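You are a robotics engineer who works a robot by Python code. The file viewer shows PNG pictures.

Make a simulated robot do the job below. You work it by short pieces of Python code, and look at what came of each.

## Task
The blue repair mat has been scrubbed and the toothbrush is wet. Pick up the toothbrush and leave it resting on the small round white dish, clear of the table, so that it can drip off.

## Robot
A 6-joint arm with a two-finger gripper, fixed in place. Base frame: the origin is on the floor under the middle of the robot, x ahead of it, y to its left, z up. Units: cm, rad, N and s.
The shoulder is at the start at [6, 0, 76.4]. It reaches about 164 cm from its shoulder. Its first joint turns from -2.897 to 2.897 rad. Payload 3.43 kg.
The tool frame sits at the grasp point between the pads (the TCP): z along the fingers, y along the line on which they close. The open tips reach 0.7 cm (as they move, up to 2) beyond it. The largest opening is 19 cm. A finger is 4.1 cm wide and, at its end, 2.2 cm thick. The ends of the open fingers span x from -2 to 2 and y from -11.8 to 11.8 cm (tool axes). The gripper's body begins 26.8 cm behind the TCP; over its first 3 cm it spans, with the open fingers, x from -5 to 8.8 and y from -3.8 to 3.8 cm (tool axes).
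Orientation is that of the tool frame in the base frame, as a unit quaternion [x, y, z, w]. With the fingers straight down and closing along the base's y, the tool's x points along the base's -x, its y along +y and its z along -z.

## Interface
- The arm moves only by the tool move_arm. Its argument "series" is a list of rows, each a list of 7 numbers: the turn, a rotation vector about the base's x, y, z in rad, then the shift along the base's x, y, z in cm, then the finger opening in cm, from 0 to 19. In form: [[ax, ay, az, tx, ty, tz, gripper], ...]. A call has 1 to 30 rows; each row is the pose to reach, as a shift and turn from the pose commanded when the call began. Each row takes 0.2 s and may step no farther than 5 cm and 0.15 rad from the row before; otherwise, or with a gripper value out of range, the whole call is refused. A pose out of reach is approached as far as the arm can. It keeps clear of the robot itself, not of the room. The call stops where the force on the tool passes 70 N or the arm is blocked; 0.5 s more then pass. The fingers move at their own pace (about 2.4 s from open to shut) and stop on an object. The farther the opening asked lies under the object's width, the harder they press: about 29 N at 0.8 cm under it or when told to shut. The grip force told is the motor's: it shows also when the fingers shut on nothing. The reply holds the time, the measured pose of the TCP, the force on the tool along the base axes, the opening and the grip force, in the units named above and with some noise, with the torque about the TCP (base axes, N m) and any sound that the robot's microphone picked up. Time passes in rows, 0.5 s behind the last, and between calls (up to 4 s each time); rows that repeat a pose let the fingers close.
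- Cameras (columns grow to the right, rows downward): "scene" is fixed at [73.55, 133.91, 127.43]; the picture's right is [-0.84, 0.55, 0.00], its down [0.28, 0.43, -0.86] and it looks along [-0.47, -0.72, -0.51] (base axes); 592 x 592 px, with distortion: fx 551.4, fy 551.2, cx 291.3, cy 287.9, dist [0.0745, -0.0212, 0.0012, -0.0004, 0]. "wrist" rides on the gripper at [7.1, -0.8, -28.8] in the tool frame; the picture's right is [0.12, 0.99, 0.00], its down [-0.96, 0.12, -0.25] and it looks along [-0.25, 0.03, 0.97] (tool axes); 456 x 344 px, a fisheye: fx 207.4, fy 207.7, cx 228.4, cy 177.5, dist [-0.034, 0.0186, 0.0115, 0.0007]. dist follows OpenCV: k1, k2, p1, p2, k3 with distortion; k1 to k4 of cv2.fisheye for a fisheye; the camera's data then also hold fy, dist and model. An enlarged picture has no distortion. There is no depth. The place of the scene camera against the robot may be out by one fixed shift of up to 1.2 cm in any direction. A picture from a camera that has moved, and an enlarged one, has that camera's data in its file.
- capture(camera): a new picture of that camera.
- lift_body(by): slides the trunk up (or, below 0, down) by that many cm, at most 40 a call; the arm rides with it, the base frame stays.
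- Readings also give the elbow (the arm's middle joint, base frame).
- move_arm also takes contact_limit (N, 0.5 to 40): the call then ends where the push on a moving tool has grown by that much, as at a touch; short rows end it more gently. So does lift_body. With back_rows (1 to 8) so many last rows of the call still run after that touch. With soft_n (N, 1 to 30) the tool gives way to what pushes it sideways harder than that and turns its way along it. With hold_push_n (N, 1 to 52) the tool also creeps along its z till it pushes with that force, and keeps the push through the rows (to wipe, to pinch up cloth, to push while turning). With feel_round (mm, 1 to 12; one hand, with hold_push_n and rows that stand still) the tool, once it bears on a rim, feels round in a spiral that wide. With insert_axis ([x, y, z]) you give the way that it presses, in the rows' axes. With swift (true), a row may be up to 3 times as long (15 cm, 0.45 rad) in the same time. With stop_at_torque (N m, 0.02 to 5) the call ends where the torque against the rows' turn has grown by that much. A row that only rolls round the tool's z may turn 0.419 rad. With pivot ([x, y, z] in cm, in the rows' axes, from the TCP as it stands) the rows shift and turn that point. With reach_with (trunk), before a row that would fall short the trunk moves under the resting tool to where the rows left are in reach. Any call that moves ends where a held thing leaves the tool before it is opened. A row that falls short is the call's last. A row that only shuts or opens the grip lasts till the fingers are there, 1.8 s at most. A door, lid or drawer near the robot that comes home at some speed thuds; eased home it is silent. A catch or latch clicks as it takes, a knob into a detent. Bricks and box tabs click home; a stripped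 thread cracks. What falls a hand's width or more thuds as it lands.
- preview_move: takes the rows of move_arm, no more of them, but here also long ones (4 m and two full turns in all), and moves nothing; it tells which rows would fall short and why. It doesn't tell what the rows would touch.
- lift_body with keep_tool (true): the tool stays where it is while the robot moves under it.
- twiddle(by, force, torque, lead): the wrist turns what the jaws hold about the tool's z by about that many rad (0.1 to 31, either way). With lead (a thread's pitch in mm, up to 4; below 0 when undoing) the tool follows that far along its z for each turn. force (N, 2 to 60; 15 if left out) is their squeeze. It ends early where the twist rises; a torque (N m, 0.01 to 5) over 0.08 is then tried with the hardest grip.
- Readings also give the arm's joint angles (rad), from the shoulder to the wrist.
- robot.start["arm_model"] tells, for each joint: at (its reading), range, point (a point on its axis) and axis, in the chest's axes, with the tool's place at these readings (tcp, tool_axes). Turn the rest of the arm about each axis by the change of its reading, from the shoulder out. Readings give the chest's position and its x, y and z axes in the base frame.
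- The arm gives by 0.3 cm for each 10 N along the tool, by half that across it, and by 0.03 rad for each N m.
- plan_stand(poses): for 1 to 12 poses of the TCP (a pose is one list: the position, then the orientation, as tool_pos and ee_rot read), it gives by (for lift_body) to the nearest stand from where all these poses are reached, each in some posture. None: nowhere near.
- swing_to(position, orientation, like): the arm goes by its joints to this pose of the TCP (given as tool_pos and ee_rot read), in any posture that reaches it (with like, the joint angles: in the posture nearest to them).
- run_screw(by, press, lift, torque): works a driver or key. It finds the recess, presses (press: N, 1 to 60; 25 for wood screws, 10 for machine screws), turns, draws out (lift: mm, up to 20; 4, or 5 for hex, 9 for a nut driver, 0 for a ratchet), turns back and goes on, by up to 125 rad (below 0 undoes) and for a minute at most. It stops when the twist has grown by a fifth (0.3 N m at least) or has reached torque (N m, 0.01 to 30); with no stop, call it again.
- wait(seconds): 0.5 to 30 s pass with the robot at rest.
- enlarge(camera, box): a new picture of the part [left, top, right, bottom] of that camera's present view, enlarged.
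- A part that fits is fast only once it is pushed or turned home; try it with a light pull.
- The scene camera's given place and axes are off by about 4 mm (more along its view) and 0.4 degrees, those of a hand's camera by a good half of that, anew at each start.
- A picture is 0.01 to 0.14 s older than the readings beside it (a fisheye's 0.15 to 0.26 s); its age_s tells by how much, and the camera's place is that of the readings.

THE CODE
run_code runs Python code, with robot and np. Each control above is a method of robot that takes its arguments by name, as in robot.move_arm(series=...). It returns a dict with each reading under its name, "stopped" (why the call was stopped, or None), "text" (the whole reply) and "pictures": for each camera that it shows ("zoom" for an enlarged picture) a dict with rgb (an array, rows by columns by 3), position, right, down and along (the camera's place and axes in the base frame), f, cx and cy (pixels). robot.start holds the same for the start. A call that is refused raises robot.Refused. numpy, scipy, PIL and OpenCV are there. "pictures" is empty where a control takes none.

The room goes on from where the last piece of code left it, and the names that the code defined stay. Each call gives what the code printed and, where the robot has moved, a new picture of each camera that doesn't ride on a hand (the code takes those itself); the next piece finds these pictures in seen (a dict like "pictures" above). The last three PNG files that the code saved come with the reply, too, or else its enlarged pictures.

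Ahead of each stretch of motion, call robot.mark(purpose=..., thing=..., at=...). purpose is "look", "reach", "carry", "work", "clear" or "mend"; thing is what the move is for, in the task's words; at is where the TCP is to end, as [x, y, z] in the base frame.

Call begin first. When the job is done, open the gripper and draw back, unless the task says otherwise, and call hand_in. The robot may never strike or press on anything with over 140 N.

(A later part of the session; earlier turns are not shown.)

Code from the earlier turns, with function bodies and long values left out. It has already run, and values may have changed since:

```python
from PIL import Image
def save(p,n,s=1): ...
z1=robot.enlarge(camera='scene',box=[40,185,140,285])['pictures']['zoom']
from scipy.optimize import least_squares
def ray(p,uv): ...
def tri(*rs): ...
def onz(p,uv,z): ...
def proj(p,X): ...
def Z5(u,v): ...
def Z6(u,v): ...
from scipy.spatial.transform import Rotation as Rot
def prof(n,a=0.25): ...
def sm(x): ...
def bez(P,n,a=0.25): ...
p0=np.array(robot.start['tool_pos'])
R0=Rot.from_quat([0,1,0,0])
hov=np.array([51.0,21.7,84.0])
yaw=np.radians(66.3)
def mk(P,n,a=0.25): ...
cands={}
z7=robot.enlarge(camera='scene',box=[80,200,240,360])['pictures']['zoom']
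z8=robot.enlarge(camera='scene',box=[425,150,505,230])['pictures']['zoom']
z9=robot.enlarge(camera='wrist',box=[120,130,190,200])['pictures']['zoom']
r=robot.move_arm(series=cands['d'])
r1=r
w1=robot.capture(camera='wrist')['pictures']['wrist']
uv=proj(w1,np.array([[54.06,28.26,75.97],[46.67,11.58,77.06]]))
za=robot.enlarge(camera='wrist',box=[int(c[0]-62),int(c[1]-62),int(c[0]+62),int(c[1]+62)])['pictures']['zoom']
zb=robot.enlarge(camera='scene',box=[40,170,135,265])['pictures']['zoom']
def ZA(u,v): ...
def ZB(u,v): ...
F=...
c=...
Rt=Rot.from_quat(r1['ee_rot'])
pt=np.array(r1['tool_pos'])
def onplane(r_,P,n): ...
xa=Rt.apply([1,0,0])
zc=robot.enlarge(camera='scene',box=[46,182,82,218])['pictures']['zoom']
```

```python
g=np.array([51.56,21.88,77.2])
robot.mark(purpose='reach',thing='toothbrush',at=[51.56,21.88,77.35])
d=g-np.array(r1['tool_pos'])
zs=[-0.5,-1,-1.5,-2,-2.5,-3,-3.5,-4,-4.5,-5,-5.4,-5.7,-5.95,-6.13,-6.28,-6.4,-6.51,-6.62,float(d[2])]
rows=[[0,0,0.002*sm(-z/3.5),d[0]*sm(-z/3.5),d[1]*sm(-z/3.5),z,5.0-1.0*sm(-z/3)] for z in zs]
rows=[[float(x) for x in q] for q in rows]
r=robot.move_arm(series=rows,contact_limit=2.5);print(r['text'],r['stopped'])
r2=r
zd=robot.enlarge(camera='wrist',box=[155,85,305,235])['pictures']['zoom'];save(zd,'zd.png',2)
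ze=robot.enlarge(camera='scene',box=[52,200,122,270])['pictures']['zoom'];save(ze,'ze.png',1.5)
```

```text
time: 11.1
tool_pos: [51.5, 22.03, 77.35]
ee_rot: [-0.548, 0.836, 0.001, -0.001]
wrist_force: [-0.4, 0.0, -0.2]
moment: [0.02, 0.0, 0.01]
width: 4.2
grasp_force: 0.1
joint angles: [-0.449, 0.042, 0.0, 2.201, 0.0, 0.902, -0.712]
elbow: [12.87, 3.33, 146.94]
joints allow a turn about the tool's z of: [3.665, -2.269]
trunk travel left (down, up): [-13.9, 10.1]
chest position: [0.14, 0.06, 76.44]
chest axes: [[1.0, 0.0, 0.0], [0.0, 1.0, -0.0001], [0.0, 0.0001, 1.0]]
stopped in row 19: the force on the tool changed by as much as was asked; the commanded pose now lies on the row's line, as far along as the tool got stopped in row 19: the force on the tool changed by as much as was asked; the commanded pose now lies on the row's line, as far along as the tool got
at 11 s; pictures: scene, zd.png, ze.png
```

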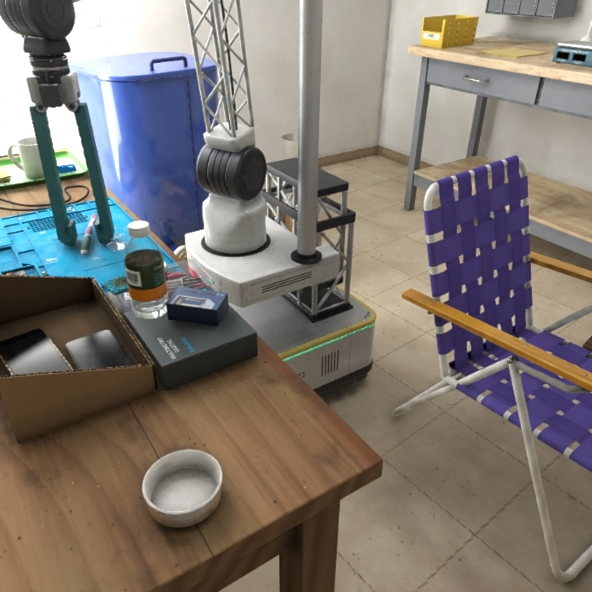

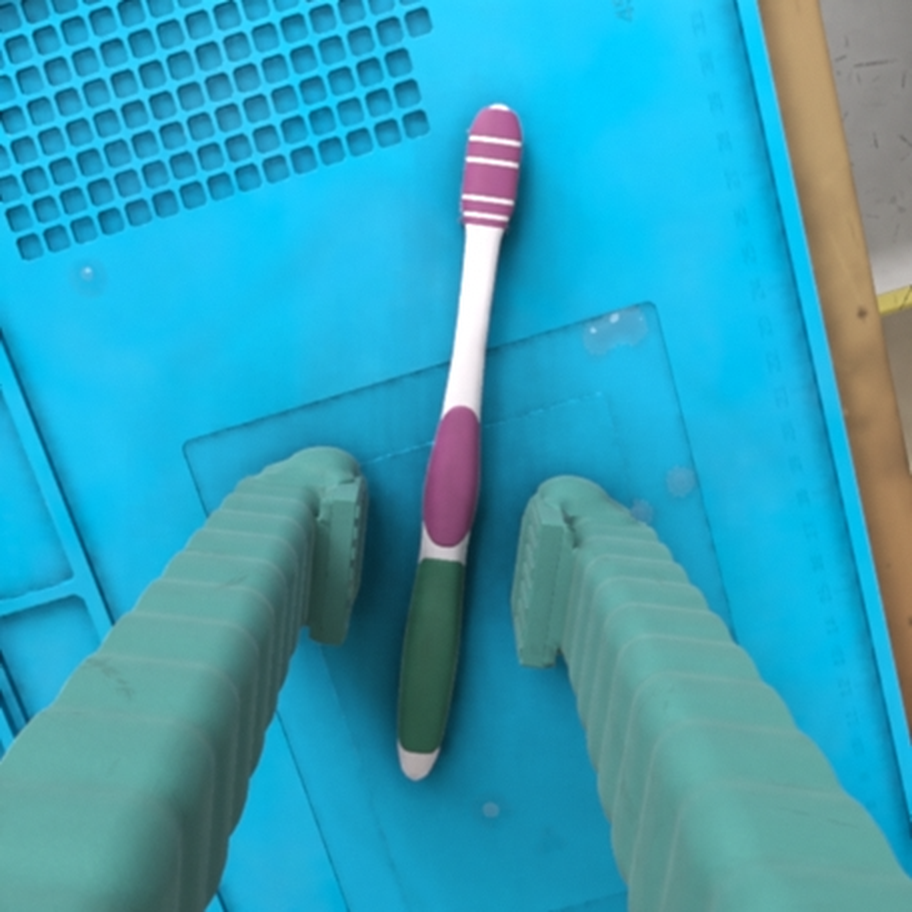

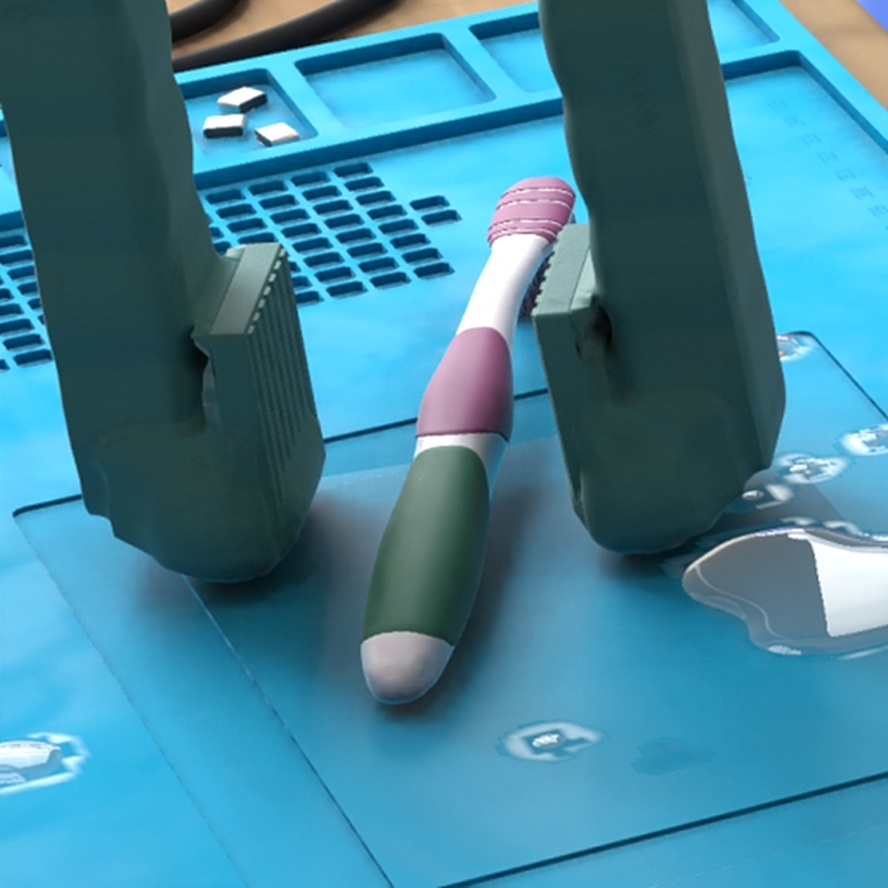

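```python
rows=[[0,0,0,0,0,0.06,w] for w in (3.2,2.4,1.8,1.3,0.5,0.5)]
r=robot.move_arm(series=rows);print(r['text'],r['stopped'])
r3=r
zf=robot.enlarge(camera='wrist',box=[155,85,305,235])['pictures']['zoom'];save(zf,'zf.png',2)
zg=robot.enlarge(camera='scene',box=[52,200,122,270])['pictures']['zoom'];save(zg,'zg.png',1.5)
```

```text
time: 13.2
tool_pos: [51.51, 21.96, 77.28]
ee_rot: [-0.548, 0.836, -0.001, -0.001]
wrist_force: [-0.4, -0.9, 0.8]
mean force: [-0.13, 0.03, 0.22]
moment: [-0.01, 0.03, -0.02]
width: 1.31
grasp_force: 20.7
joint angles: [-0.45, 0.04, 0.0, 2.203, -0.002, 0.901, -0.709]
elbow: [12.73, 3.37, 146.76]
joints allow a turn about the tool's z of: [3.665, -2.269]
trunk travel left (down, up): [-13.9, 10.1]
chest position: [0.14, 0.06, 76.44]
chest axes: [[1.0, 0.0, 0.0], [0.0, 1.0, -0.0001], [0.0, 0.0001, 1.0]] None
at 13 s; pictures: scene, zf.png, zg.png
```

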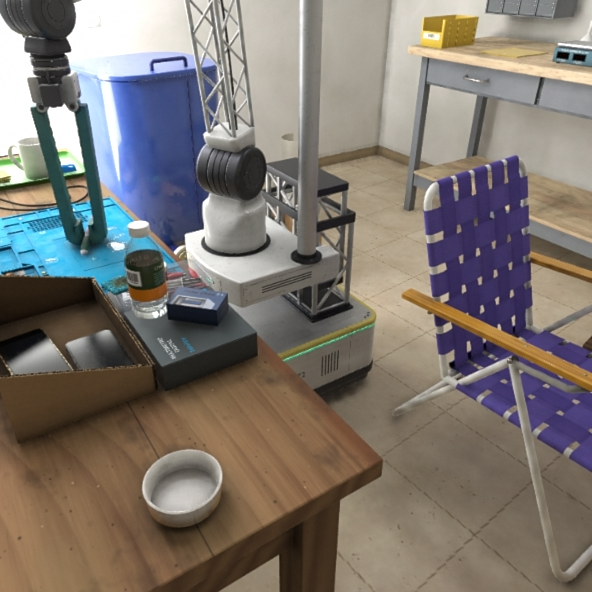

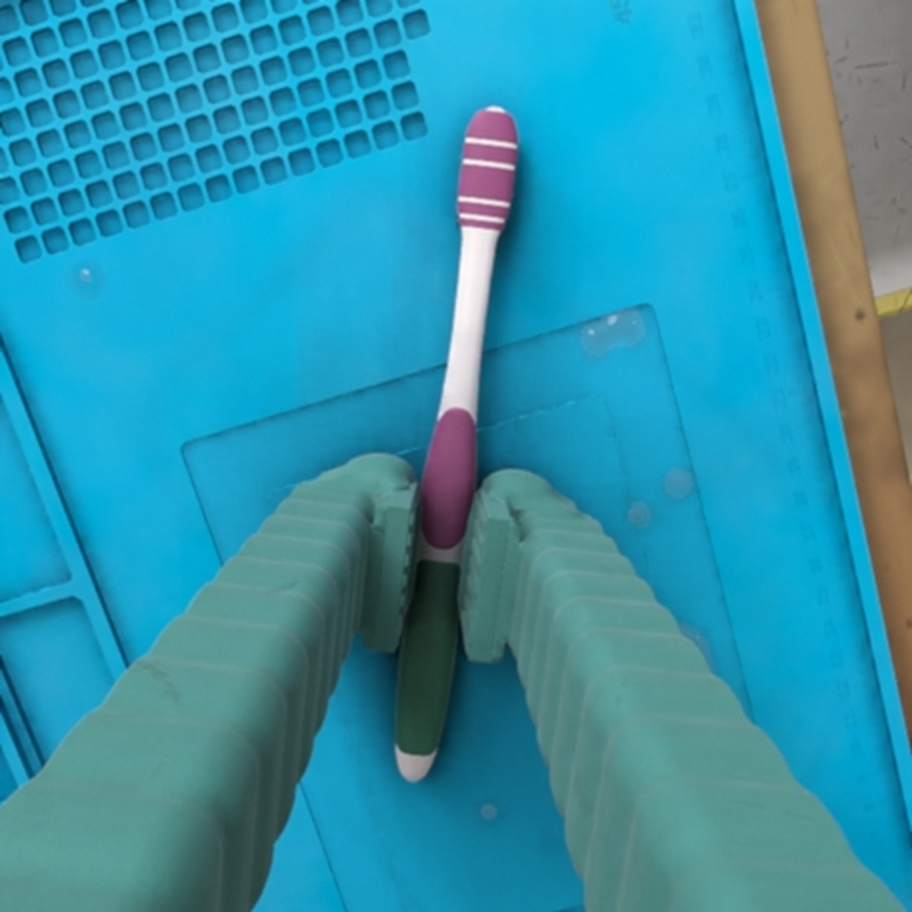

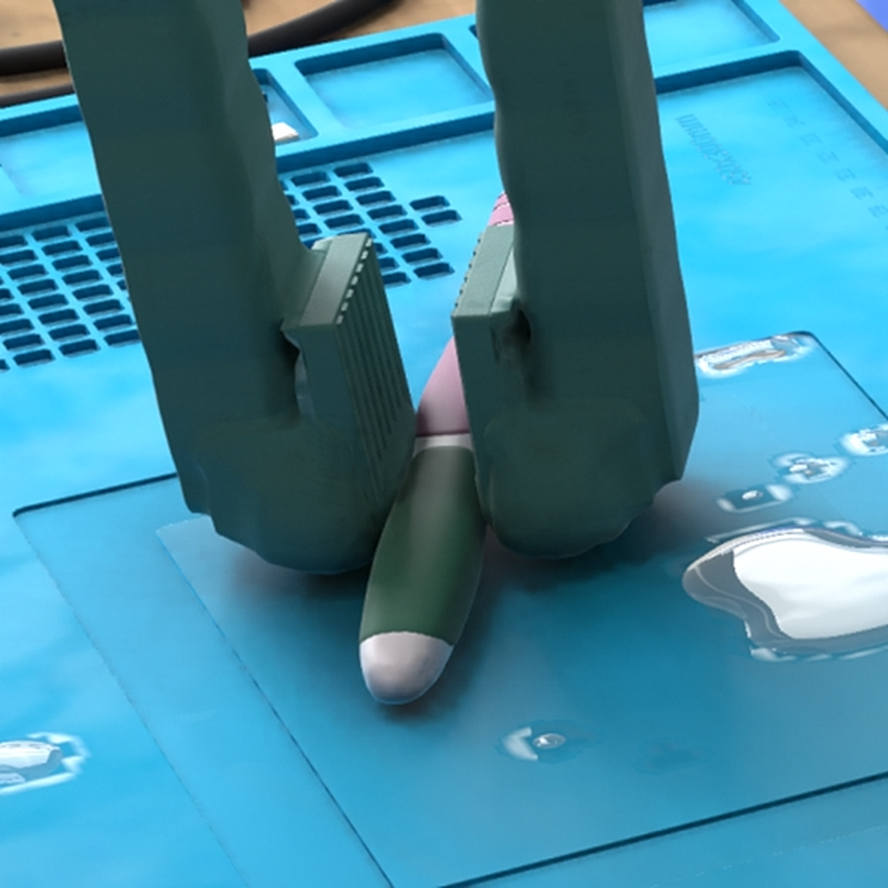

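```python
pg=np.array([51.51,21.98,77.32]);Rg=Rot.from_quat([-0.548,0.836,0,0])
Rz=Rot.from_rotvec([0,0,np.radians(70)])
h=(Rz*Rg).apply([1,0,0]);side=np.cross([0,0,1],h)
pitch=0.12
dc=np.array([60.45,92.55,78.0])
ph=dc-1.6*h;ph[2]=82.5
C,s=bez([pg,[pg[0],pg[1],108],[ph[0],ph[1],113],ph],30,0.28)
rows=[]
for c,si in zip(C,s):
    Rr=Rot.from_rotvec([0,0,np.radians(70)*sm((si-0.04)/0.92)])*Rot.from_rotvec(np.cross([0,0,1],Rg.apply([1,0,0]))*pitch*sm((si-0.3)/0.65))
    rows.append([float(x) for x in (*Rr.as_rotvec(),*(c-pg),0.5)])
print(ph,h,C[(C[:,1]>44)&(C[:,1]<76)].round(1))
pv=robot.preview_move(series=rows);print(pv['text'])
if 'every row is in reach' in pv['text']:
    robot.mark(purpose='carry',thing='toothbrush',at=[float(ph[0]),float(ph[1]),79.2])
    r=robot.move_arm(series=rows);print(r['text'],r['stopped'])
    r4=r
    zh=robot.enlarge(camera='wrist',box=[155,85,305,235])['pictures']['zoom'];save(zh,'zh.png',2)
    zi=robot.enlarge(camera='scene',box=[80,370,280,570])['pictures']['zoom'];save(zi,'zi.png',2)
```

```text
[59.28959566 93.65157241 82.5       ] [ 0.72525271 -0.68848276  0.        ] [[ 53.9  44.  100.3]
 [ 54.4  48.3 101.4]
 [ 54.8  52.5 102.3]
 [ 55.3  56.9 102.8]
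 [ 55.8  61.2 103. ]
 [ 56.2  65.6 102.9]
 [ 56.7  69.9 102.5]
 [ 57.2  74.2 101.7]]
every row is in reach
time: 20.2
tool_pos: [59.54, 93.47, 82.45]
ee_rot: [0.926, -0.372, -0.056, -0.023]
wrist_force: [-0.8, 0.6, -0.4]
moment: [-0.01, -0.02, -0.02]
width: 1.31
grasp_force: 20.8
joint angles: [-1.007, 0.824, 0.0, 0.785, 0.117, 1.508, -1.377]
elbow: [35.23, 46.51, 121.21]
joints allow a turn about the tool's z of: [4.363, -1.571]
trunk travel left (down, up): [-13.9, 10.1]
chest position: [0.15, 0.09, 76.44]
chest axes: [[1.0, 0.0, -0.0001], [0.0, 1.0, -0.0004], [0.0001, 0.0004, 1.0]] None
at 20 s; pictures: scene, zh.png, zi.png
```

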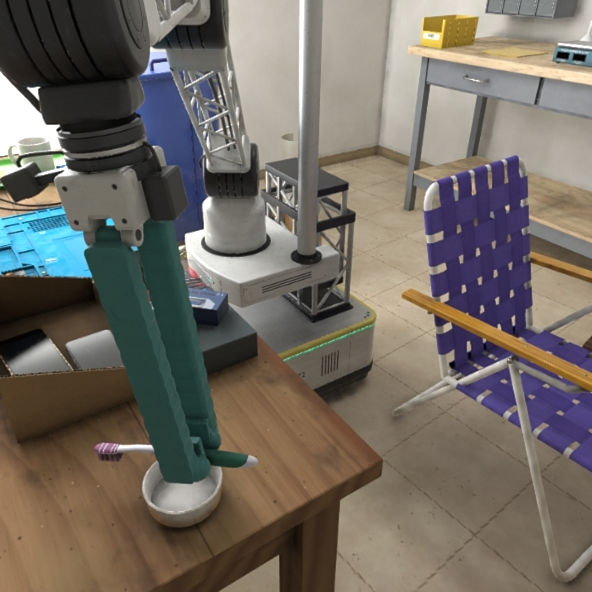

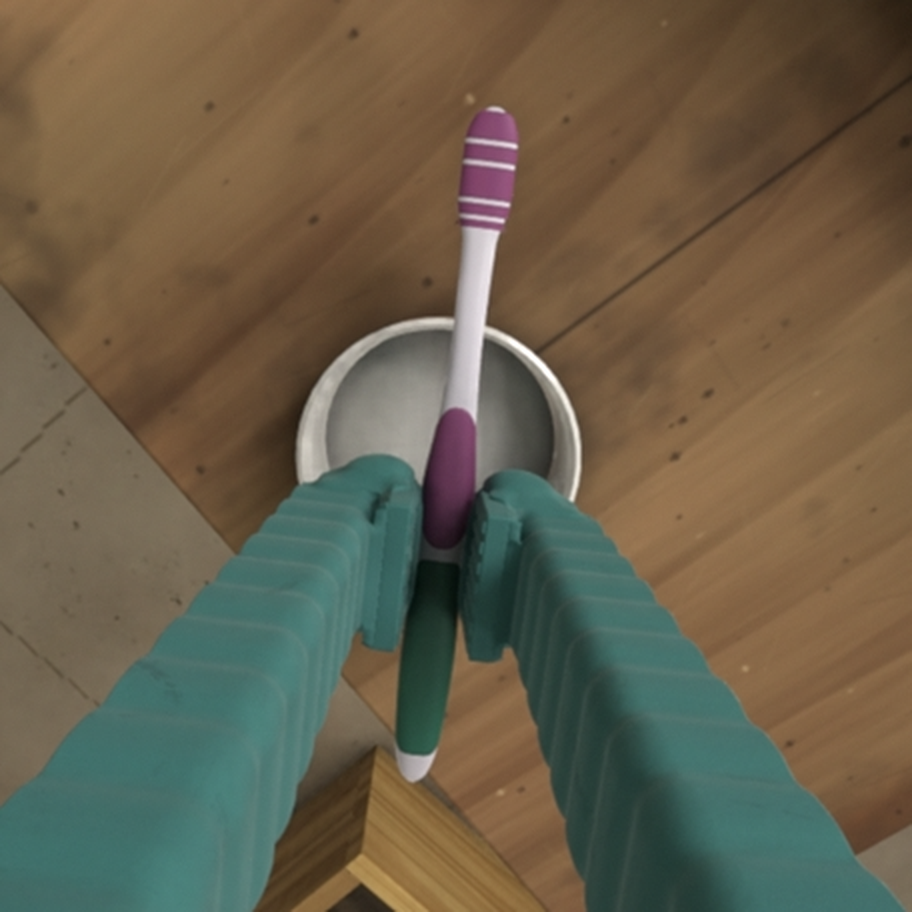

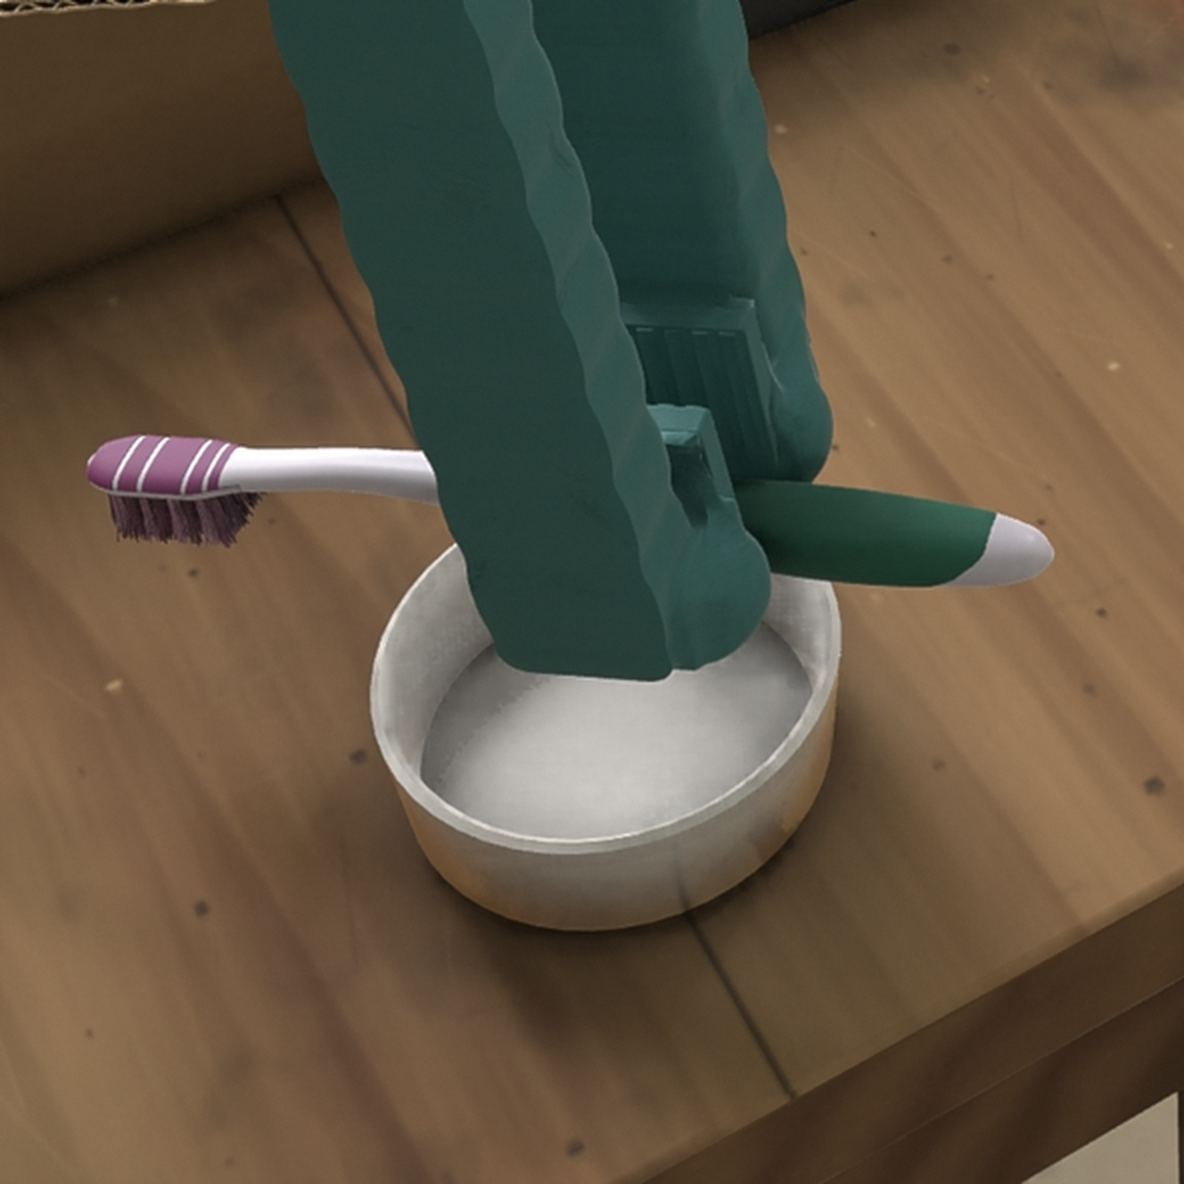

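```python
def ZH(u,v): return ray(zh,(u/2-.25,v/2-.25))
def ZI(u,v): return ray(zi,(u/2-.25,v/2-.25))
pt=np.array(r4['tool_pos']);Rt=Rot.from_quat(r4['ee_rot'])
def loc(X): X=np.array(X)-pt;return np.array([X@h,X@side,X[2]+pt[2]]).round(2)
for k,a,b in (('tail',ZH(413,782),ZI(1054,555)),('head tip',ZH(496,106),ZI(86,472)),('green top',ZH(415,754),ZI(991,530)),('headpink',ZH(480,229),ZI(231,456)),
  ('speck1',ZH(469,99),ZI(114,686)),('speck2',ZH(427,282),ZI(358,756)),('speck3',ZH(313,219),ZI(201,908)),('speck4',ZH(566,120),ZI(193,573)),('speck5',ZH(201,469),ZI(574,1147)),('speck6',ZH(745,668),ZI(1114,366))):
    X,e=tri(a,b);print(k,X,e,loc(X))
rimh=[(297,470),(301,422),(325,372),(370,334),(410,320),(445,317),(495,329),(535,354),(565,393),(581,445),(578,490)]
rimi=[(455,543),(410,585),(380,640),(370,695),(385,760),(430,817),(500,848),(570,854),(660,840),(740,800),(805,742),(838,675),(840,620),(832,585)]
for z in (77.6,77.8,78,78.2,78.4):
    for nm,fn,pts in(('scene',ZI,rimi),('wrist',ZH,rimh)):
        P=np.array([onplane(fn(*q),np.array([0,0,z]),np.array([0,0,1.]))[:2] for q in pts])
        q=least_squares(lambda c:np.linalg.norm(P-c[:2],axis=1)-c[2],[60,92,4])
        print(z,nm,q.x.round(2),q.fun.std().round(3),loc([*q.x[:2],z]))
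# centre line from silhouettes (scene), in the brush's vertical plane
T=tri(ZH(413,782),ZI(1054,555))[0];H=tri(ZH(496,106),ZI(86,472))[0]
n=np.cross(H-T,[0,0,1.]);n/=np.linalg.norm(n)
for u,v0,v1 in ((1000,513,585),(950,502,587),(900,492,587),(850,485,583),(800,480,577),(420,451,501),(380,449,495),(340,447,491),(300,448,491),(260,448,492)):
    a=onplane(ZI(u,(v0+v1)/2),T,n);dist=np.linalg.norm(a-zi['position'])
    print(u,loc(a),'thick',(dist*np.linalg.norm(ZI(u,v0)[1]-ZI(u,v1)[1])).round(2))
for q in ((120,538),(230,546)): print('bristle',loc(onplane(ZI(*q),T+0.55*side,n)))
```

```text
tail [54.48 98.36 82.36] [0.09, 0.09] [-7.040e+00  6.000e-02  8.236e+01]
head tip [67.81 85.65 80.91] [0.03, 0.03] [1.138e+01 2.000e-02 8.091e+01]
green top [55.32 97.6  82.75] [0.12, 0.12] [-5.9   0.09 82.75]
headpink [65.69 87.66 81.81] [0.12, 0.12] [8.460e+00 2.000e-02 8.181e+01]
speck1 [68.38 85.97 75.71] [0.11, 0.11] [11.57  0.65 75.71]
speck2 [65.03 90.04 75.65] [0.11, 0.11] [ 6.34  1.29 75.65]
speck3 [68.54 91.66 75.66] [0.11, 0.11] [ 7.77  4.88 75.66]
speck4 [66.24 84.06 75.7 ] [0.11, 0.11] [11.34 -2.21 75.7 ]
speck5 [64.74 99.54 75.55] [0.1, 0.1] [-0.41  7.98 75.55]
speck6 [47.9  89.13 75.41] [0.16, 0.16] [ -5.45 -11.16  75.41]
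77.6 scene [60.54 92.07  4.35] 0.022 [ 1.68 -0.33 77.6 ]
77.6 wrist [60.81 92.81  4.34] 0.011 [ 1.38  0.39 77.6 ]
77.8 scene [60.59 92.24  4.33] 0.022 [ 1.61 -0.17 77.8 ]
77.8 wrist [60.86 92.77  4.32] 0.011 [ 1.44  0.4  77.8 ]
78 scene [60.64 92.41  4.31] 0.022 [ 1.53e+00 -1.00e-02  7.80e+01]
78 wrist [60.9  92.73  4.29] 0.011 [ 1.49  0.4  78.  ]
78.2 scene [60.69 92.58  4.3 ] 0.022 [ 1.45  0.15 78.2 ]
78.2 wrist [60.94 92.69  4.26] 0.011 [ 1.55  0.4  78.2 ]
78.4 scene [60.75 92.75  4.28] 0.022 [ 1.37  0.3  78.4 ]
78.4 wrist [60.98 92.66  4.24] 0.011 [ 1.6  0.4 78.4]
1000 [-6.150e+00  6.000e-02  8.242e+01] thick 1.2
950 [-5.240e+00  6.000e-02  8.235e+01] thick 1.42
900 [-4.330e+00  6.000e-02  8.229e+01] thick 1.6
850 [-3.420e+00  5.000e-02  8.225e+01] thick 1.65
800 [-2.50e+00  5.00e-02  8.22e+01] thick 1.64
420 [4.630e+00 4.000e-02 8.213e+01] thick 0.87
380 [5.400e+00 4.000e-02 8.208e+01] thick 0.8
340 [6.18e+00 3.00e-02 8.20e+01] thick 0.77
300 [6.980e+00 3.000e-02 8.184e+01] thick 0.75
260 [7.780e+00 3.000e-02 8.167e+01] thick 0.77
bristle [10.58  0.57 79.93]
bristle [ 8.36  0.58 80.17]
at 20 s; pictures: none, as the robot has not moved
```

```python
dxy=0.55*h+0.33*side
robot.mark(purpose='carry',thing='toothbrush',at=[float(x) for x in (pt+dxy+[0,0,-3.06])])
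zs=[-0.3,-0.7,-1.15,-1.6,-2.0,-2.3,-2.52,-2.68,-2.8,-2.9,-2.98,-3.05,-3.12,-3.19,-3.26]
rows=[[float(x) for x in (*(side*0.036*sm(-z/2.3)),*(dxy[:2]*sm(-z/2.3)),z,0.5)] for z in zs]
r=robot.move_arm(series=rows,contact_limit=1.5);print(r['text'],r['stopped'])
r5=r
zj=robot.enlarge(camera='wrist',box=[155,85,305,235])['pictures']['zoom'];save(zj,'zj.png',2)
zk=robot.enlarge(camera='scene',box=[90,395,270,575])['pictures']['zoom'];save(zk,'zk.png',2)
```

```text
time: 23.2
tool_pos: [60.08, 93.43, 79.57]
ee_rot: [0.925, -0.372, -0.069, -0.029]
wrist_force: [-0.7, -0.3, 1.3]
moment: [-0.06, -0.04, -0.03]
width: 1.31
grasp_force: 21.2
joint angles: [-0.991, 0.822, 0.0, 0.85, 0.148, 1.44, -1.405]
elbow: [36.06, 46.23, 121.08]
joints allow a turn about the tool's z of: [4.363, -1.571]
trunk travel left (down, up): [-13.9, 10.1]
chest position: [0.14, 0.09, 76.44]
chest axes: [[1.0, -0.0001, -0.0001], [0.0001, 1.0, -0.0004], [0.0001, 0.0004, 1.0]]
stopped in row 13: the force on the tool changed by as much as was asked; the commanded pose now lies on the row's line, as far along as the tool got stopped in row 13: the force on the tool changed by as much as was asked; the commanded pose now lies on the row's line, as far along as the tool got
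at 23 s; pictures: scene, zj.png, zk.png
```

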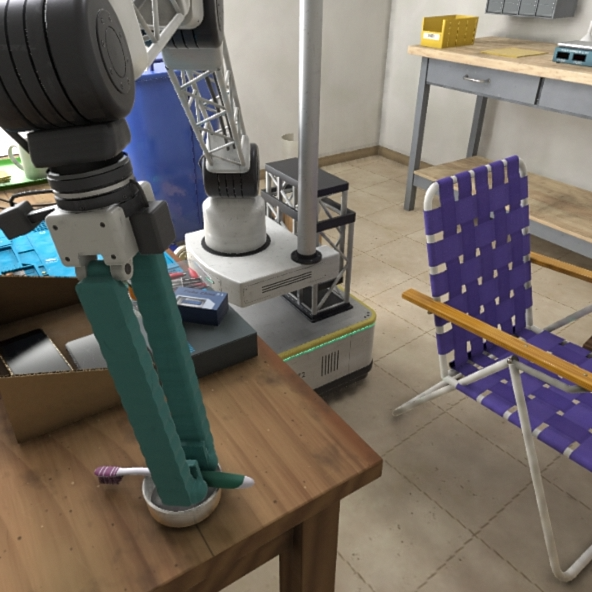

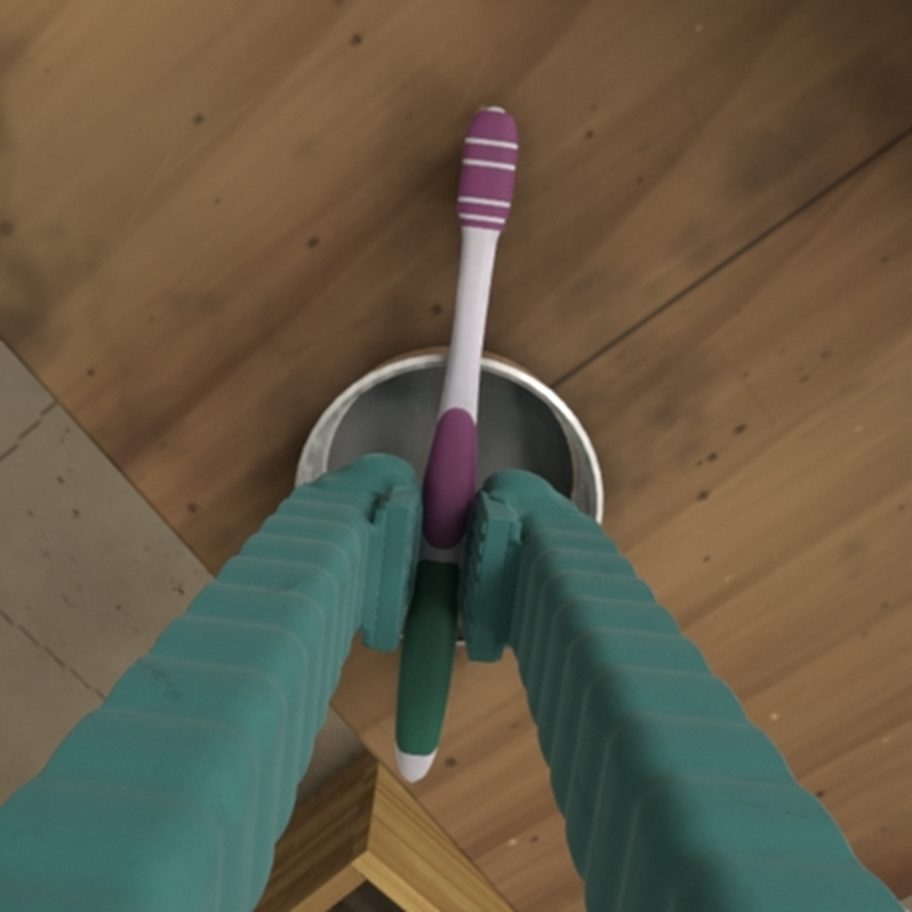

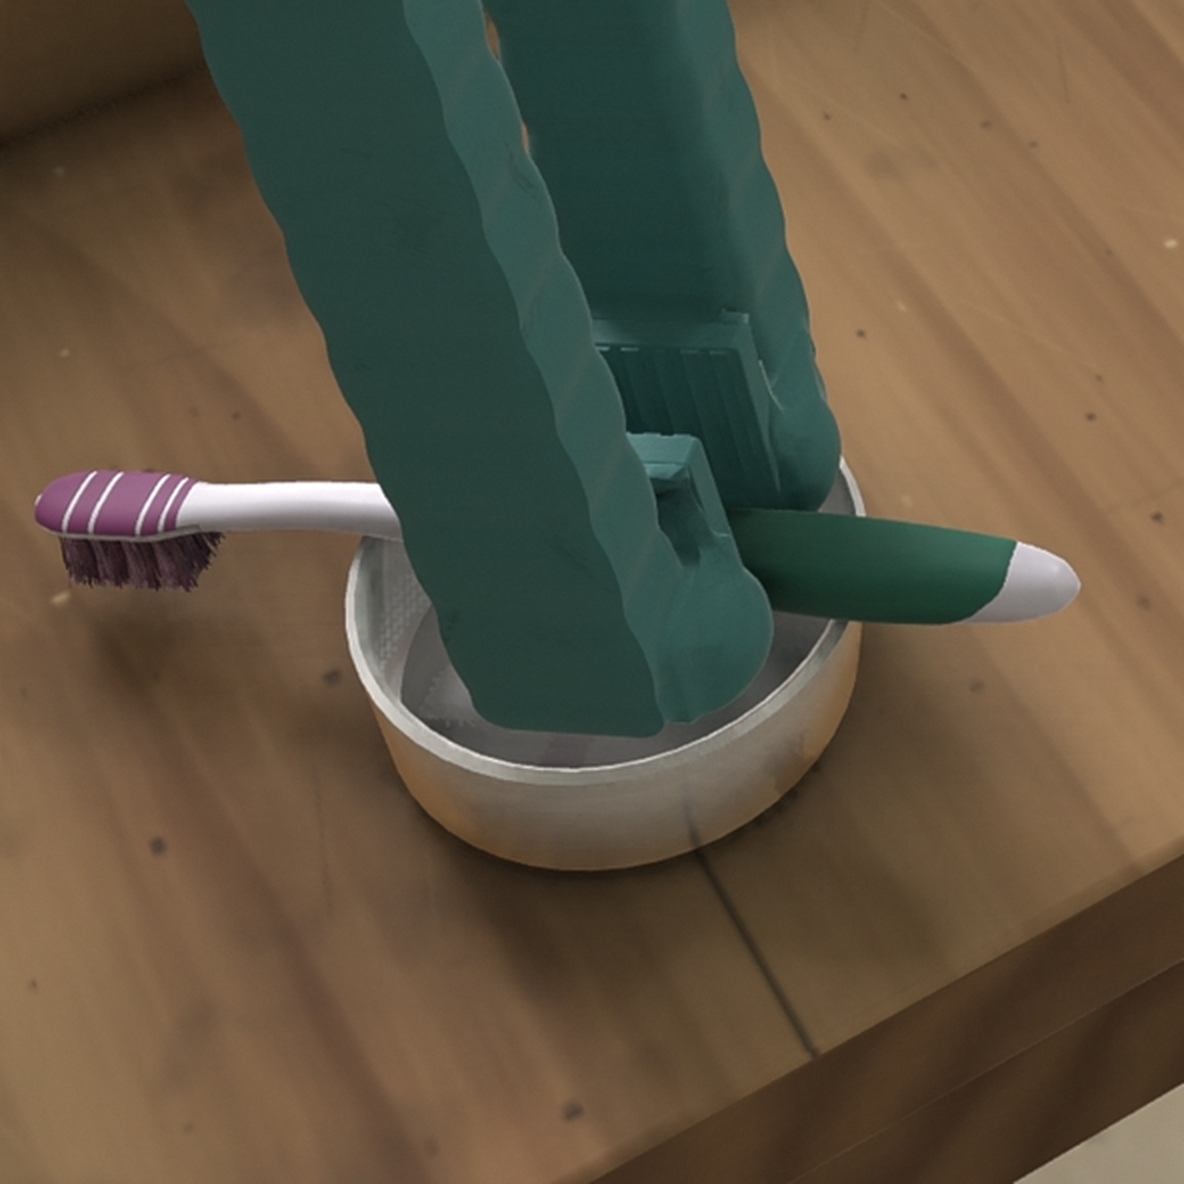

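```python
robot.mark(purpose='clear',thing='toothbrush',at=[60.1,93.4,79.6])
rows=[[0,0,0,0,0,0,w] for w in (1.25,1.6,2.1,2.1)]
r=robot.move_arm(series=rows);print(r['text'],r['stopped'])
r6=r
zl=robot.enlarge(camera='wrist',box=[155,85,305,235])['pictures']['zoom'];save(zl,'zl.png',2)
zm=robot.enlarge(camera='scene',box=[90,395,270,575])['pictures']['zoom'];save(zm,'zm.png',2)
```

```text
time: 24.4
tool_pos: [60.06, 93.46, 79.6]
ee_rot: [0.926, -0.37, -0.071, -0.028]
wrist_force: [-1.2, 0.1, -0.9]
mean force: [0.18, -0.07, 0.22]
moment: [-0.01, 0.02, 0.0]
width: 2.03
grasp_force: 0.1
joint angles: [-0.99, 0.824, 0.0, 0.846, 0.154, 1.443, -1.407]
elbow: [36.04, 46.15, 121.06]
joints allow a turn about the tool's z of: [4.363, -1.571]
trunk travel left (down, up): [-13.9, 10.1]
chest position: [0.15, 0.09, 76.44]
chest axes: [[1.0, 0.0, -0.0001], [0.0, 1.0, -0.0005], [0.0001, 0.0005, 1.0]] None
at 24 s; pictures: scene, zl.png, zm.png
```

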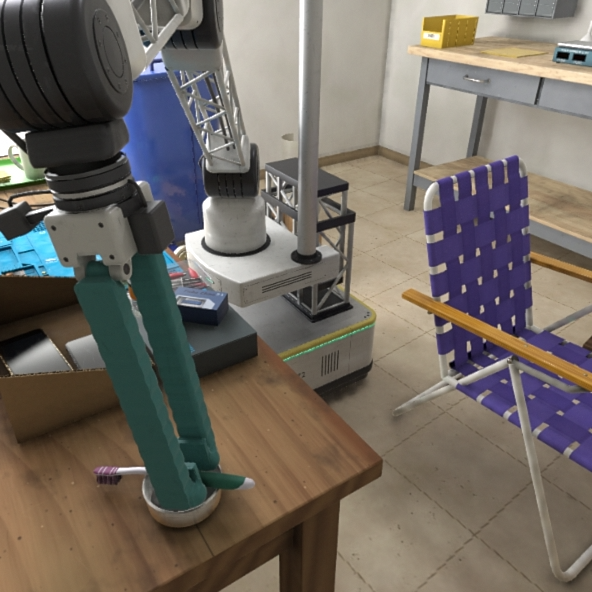

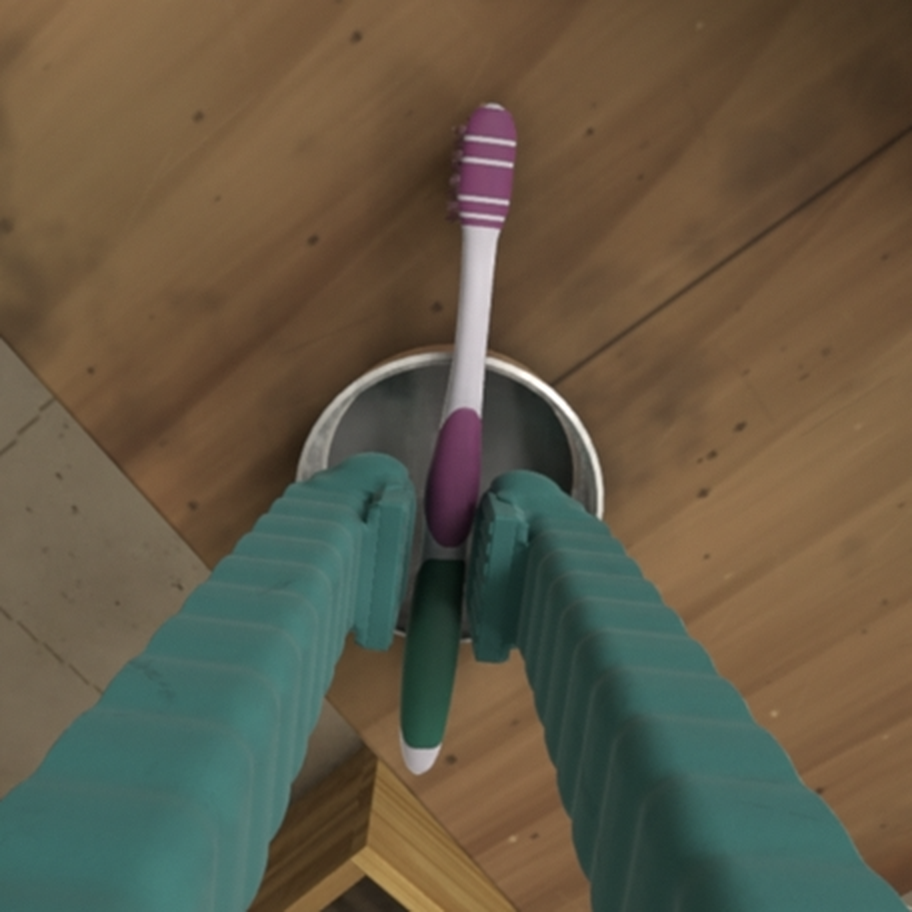

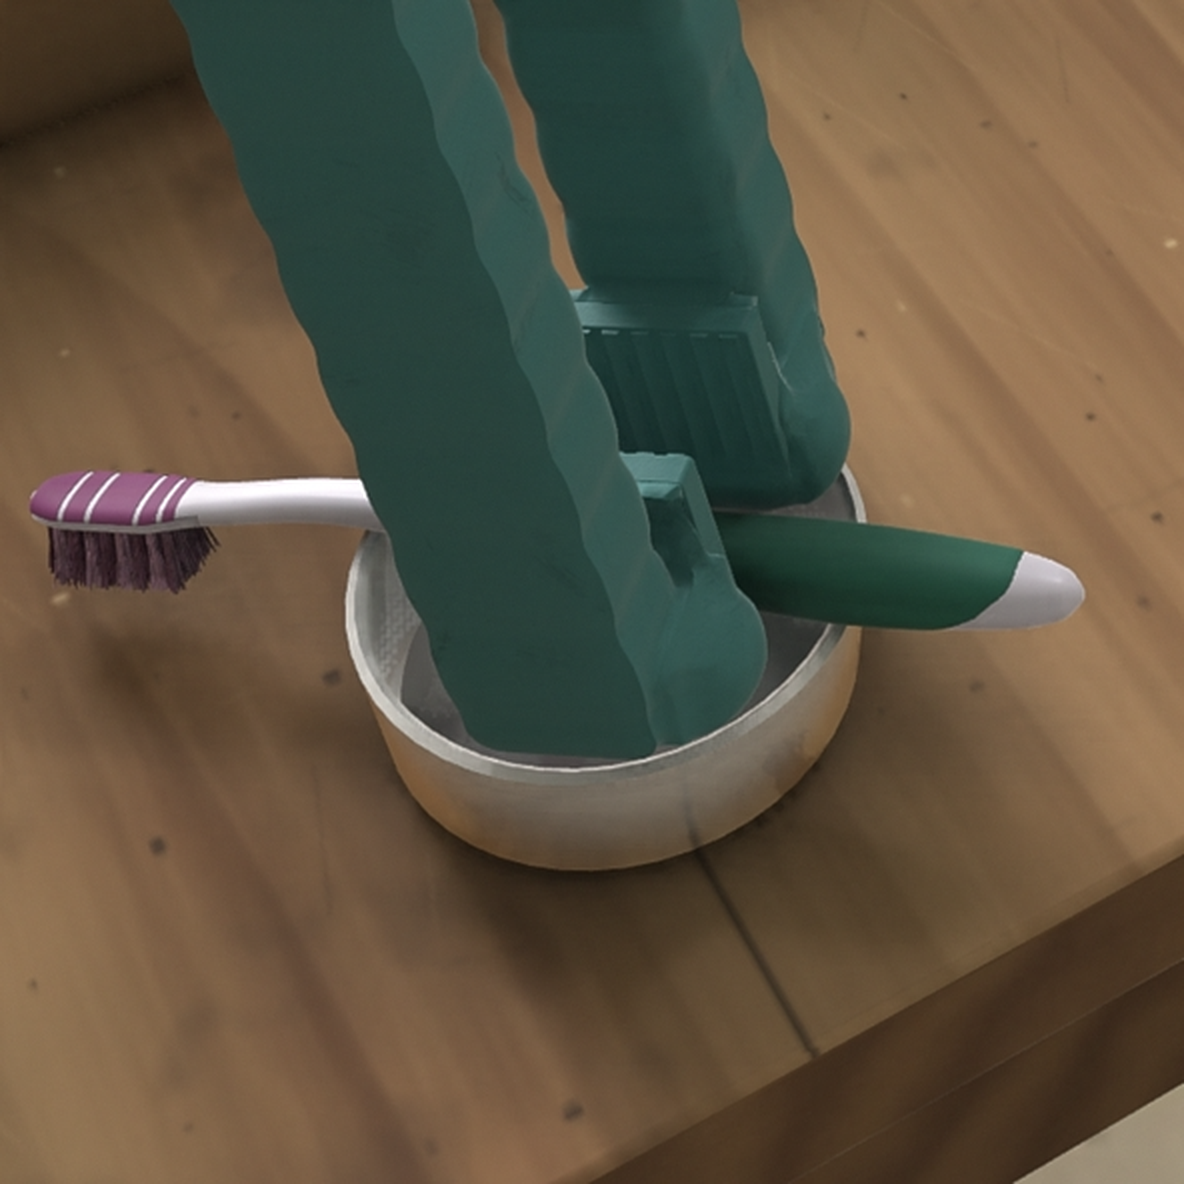

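```python
zn=robot.enlarge(camera='wrist',box=[155,85,305,235])['pictures']['zoom'];save(zn,'zn.png',2)
zo=robot.enlarge(camera='wrist',box=[202,148,252,198])['pictures']['zoom']
Image.fromarray((255*(zo['rgb']/255.)**0.65).astype(np.uint8)).resize((912,912),Image.LANCZOS).save('zo.png')
zp=robot.enlarge(camera='scene',box=[90,395,270,575])['pictures']['zoom'];save(zp,'zp.png',2)
```

```text
at 24 s; pictures: zn.png, zo.png, zp.png
```

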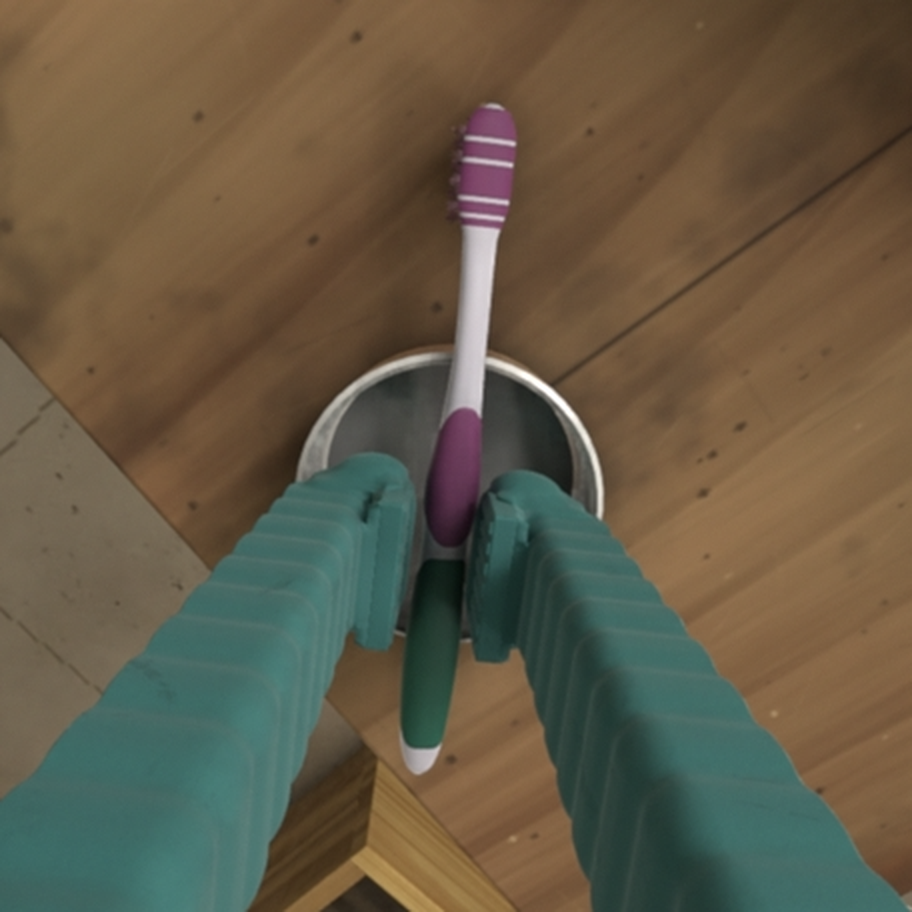

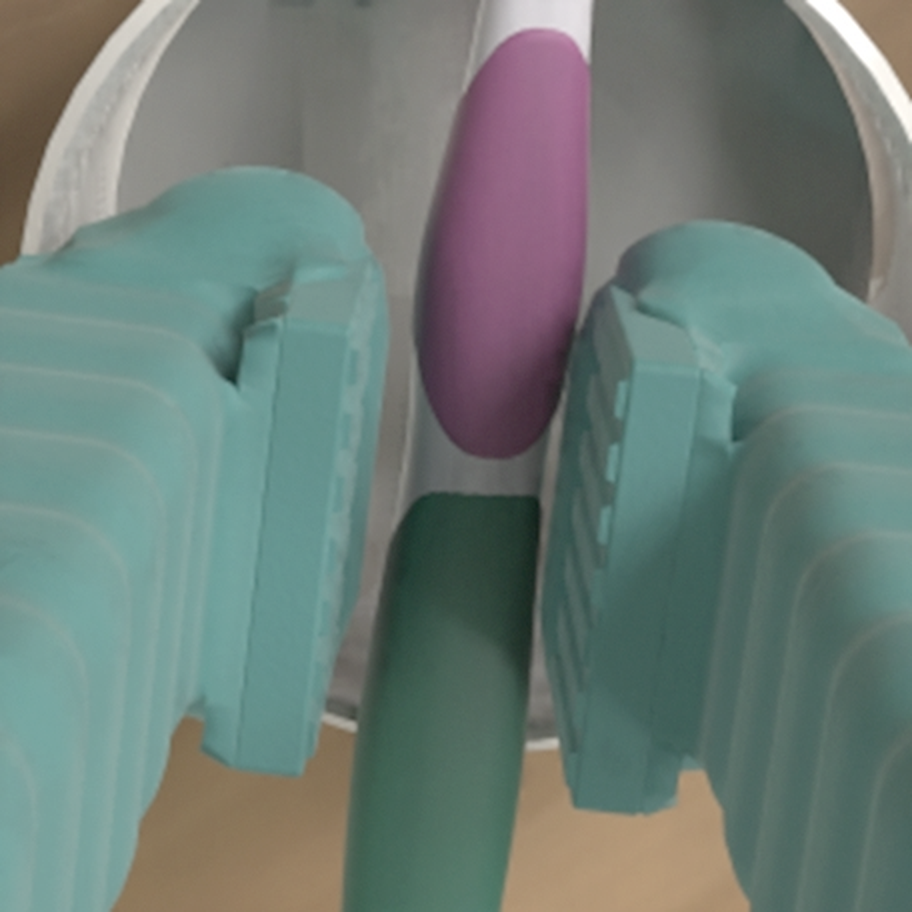

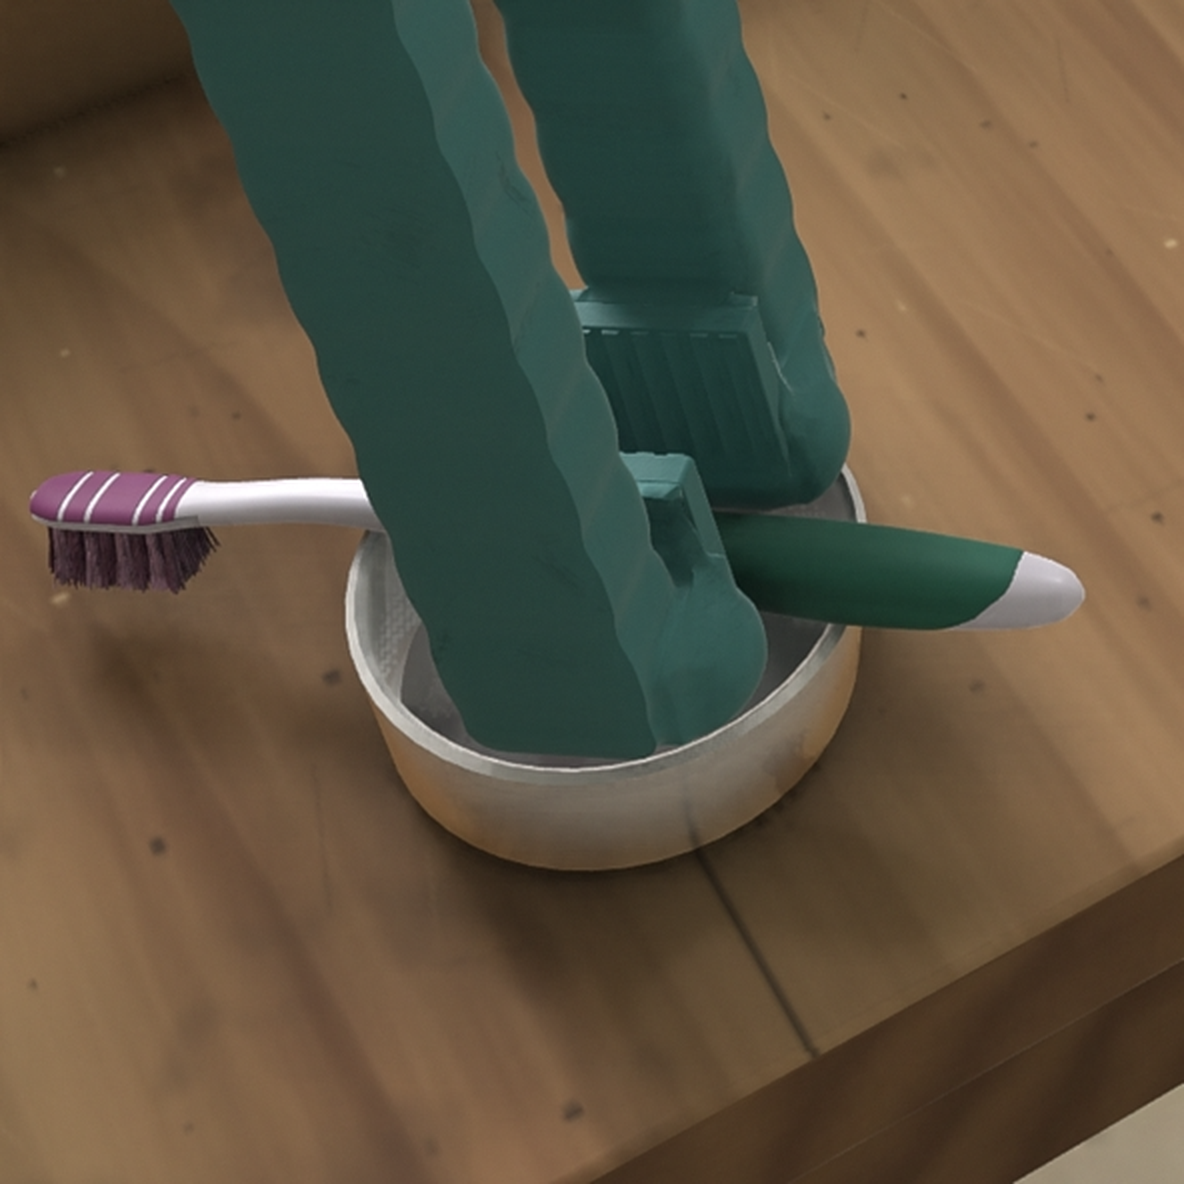

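```python
robot.mark(purpose='clear',thing='toothbrush',at=[60.0,93.4,94.6])
zw=[(0.1,2.1),(0.25,2.4),(0.5,2.4),(0.8,2.7),(1.2,3.1),(1.8,3.7),(2.7,4.5),(4,5.5),(5.8,6.6),(8,7.7),(10.2,8.6),(12.2,9),(13.7,9),(14.6,9),(15,9)]
rows=[[float(x) for x in (0,0,0,*(-0.08*side[:2]*min(1,z/0.25)),z,w)] for z,w in zw]
r=robot.move_arm(series=rows);print(r['text'],r['stopped'])
r7=r
w7=robot.capture(camera='wrist')['pictures']['wrist']
c=proj(w7,np.array([61.5,92,78.5]))[0]
zq=robot.enlarge(camera='wrist',box=[int(c[0]-55),int(c[1]-55),int(c[0]+55),int(c[1]+55)])['pictures']['zoom'];save(zq,'zq.png',2)
zr=robot.enlarge(camera='scene',box=[90,395,270,575])['pictures']['zoom'];save(zr,'zr.png',2)
```

```text
time: 28.0
tool_pos: [60.03, 93.45, 94.66]
ee_rot: [0.925, -0.372, -0.072, -0.028]
wrist_force: [0.0, -0.2, -0.3]
moment: [0.05, 0.0, -0.01]
width: 8.95
grasp_force: 0.1
joint angles: [-0.988, 0.922, 0.0, 0.335, 0.159, 1.852, -1.342]
elbow: [38.36, 49.56, 115.27]
joints allow a turn about the tool's z of: [4.363, -1.571]
trunk travel left (down, up): [-13.9, 10.1]
chest position: [0.14, 0.09, 76.44]
chest axes: [[1.0, 0.0, 0.0], [0.0, 1.0, -0.0004], [0.0, 0.0004, 1.0]] None
at 28 s; pictures: scene, zq.png, zr.png
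```

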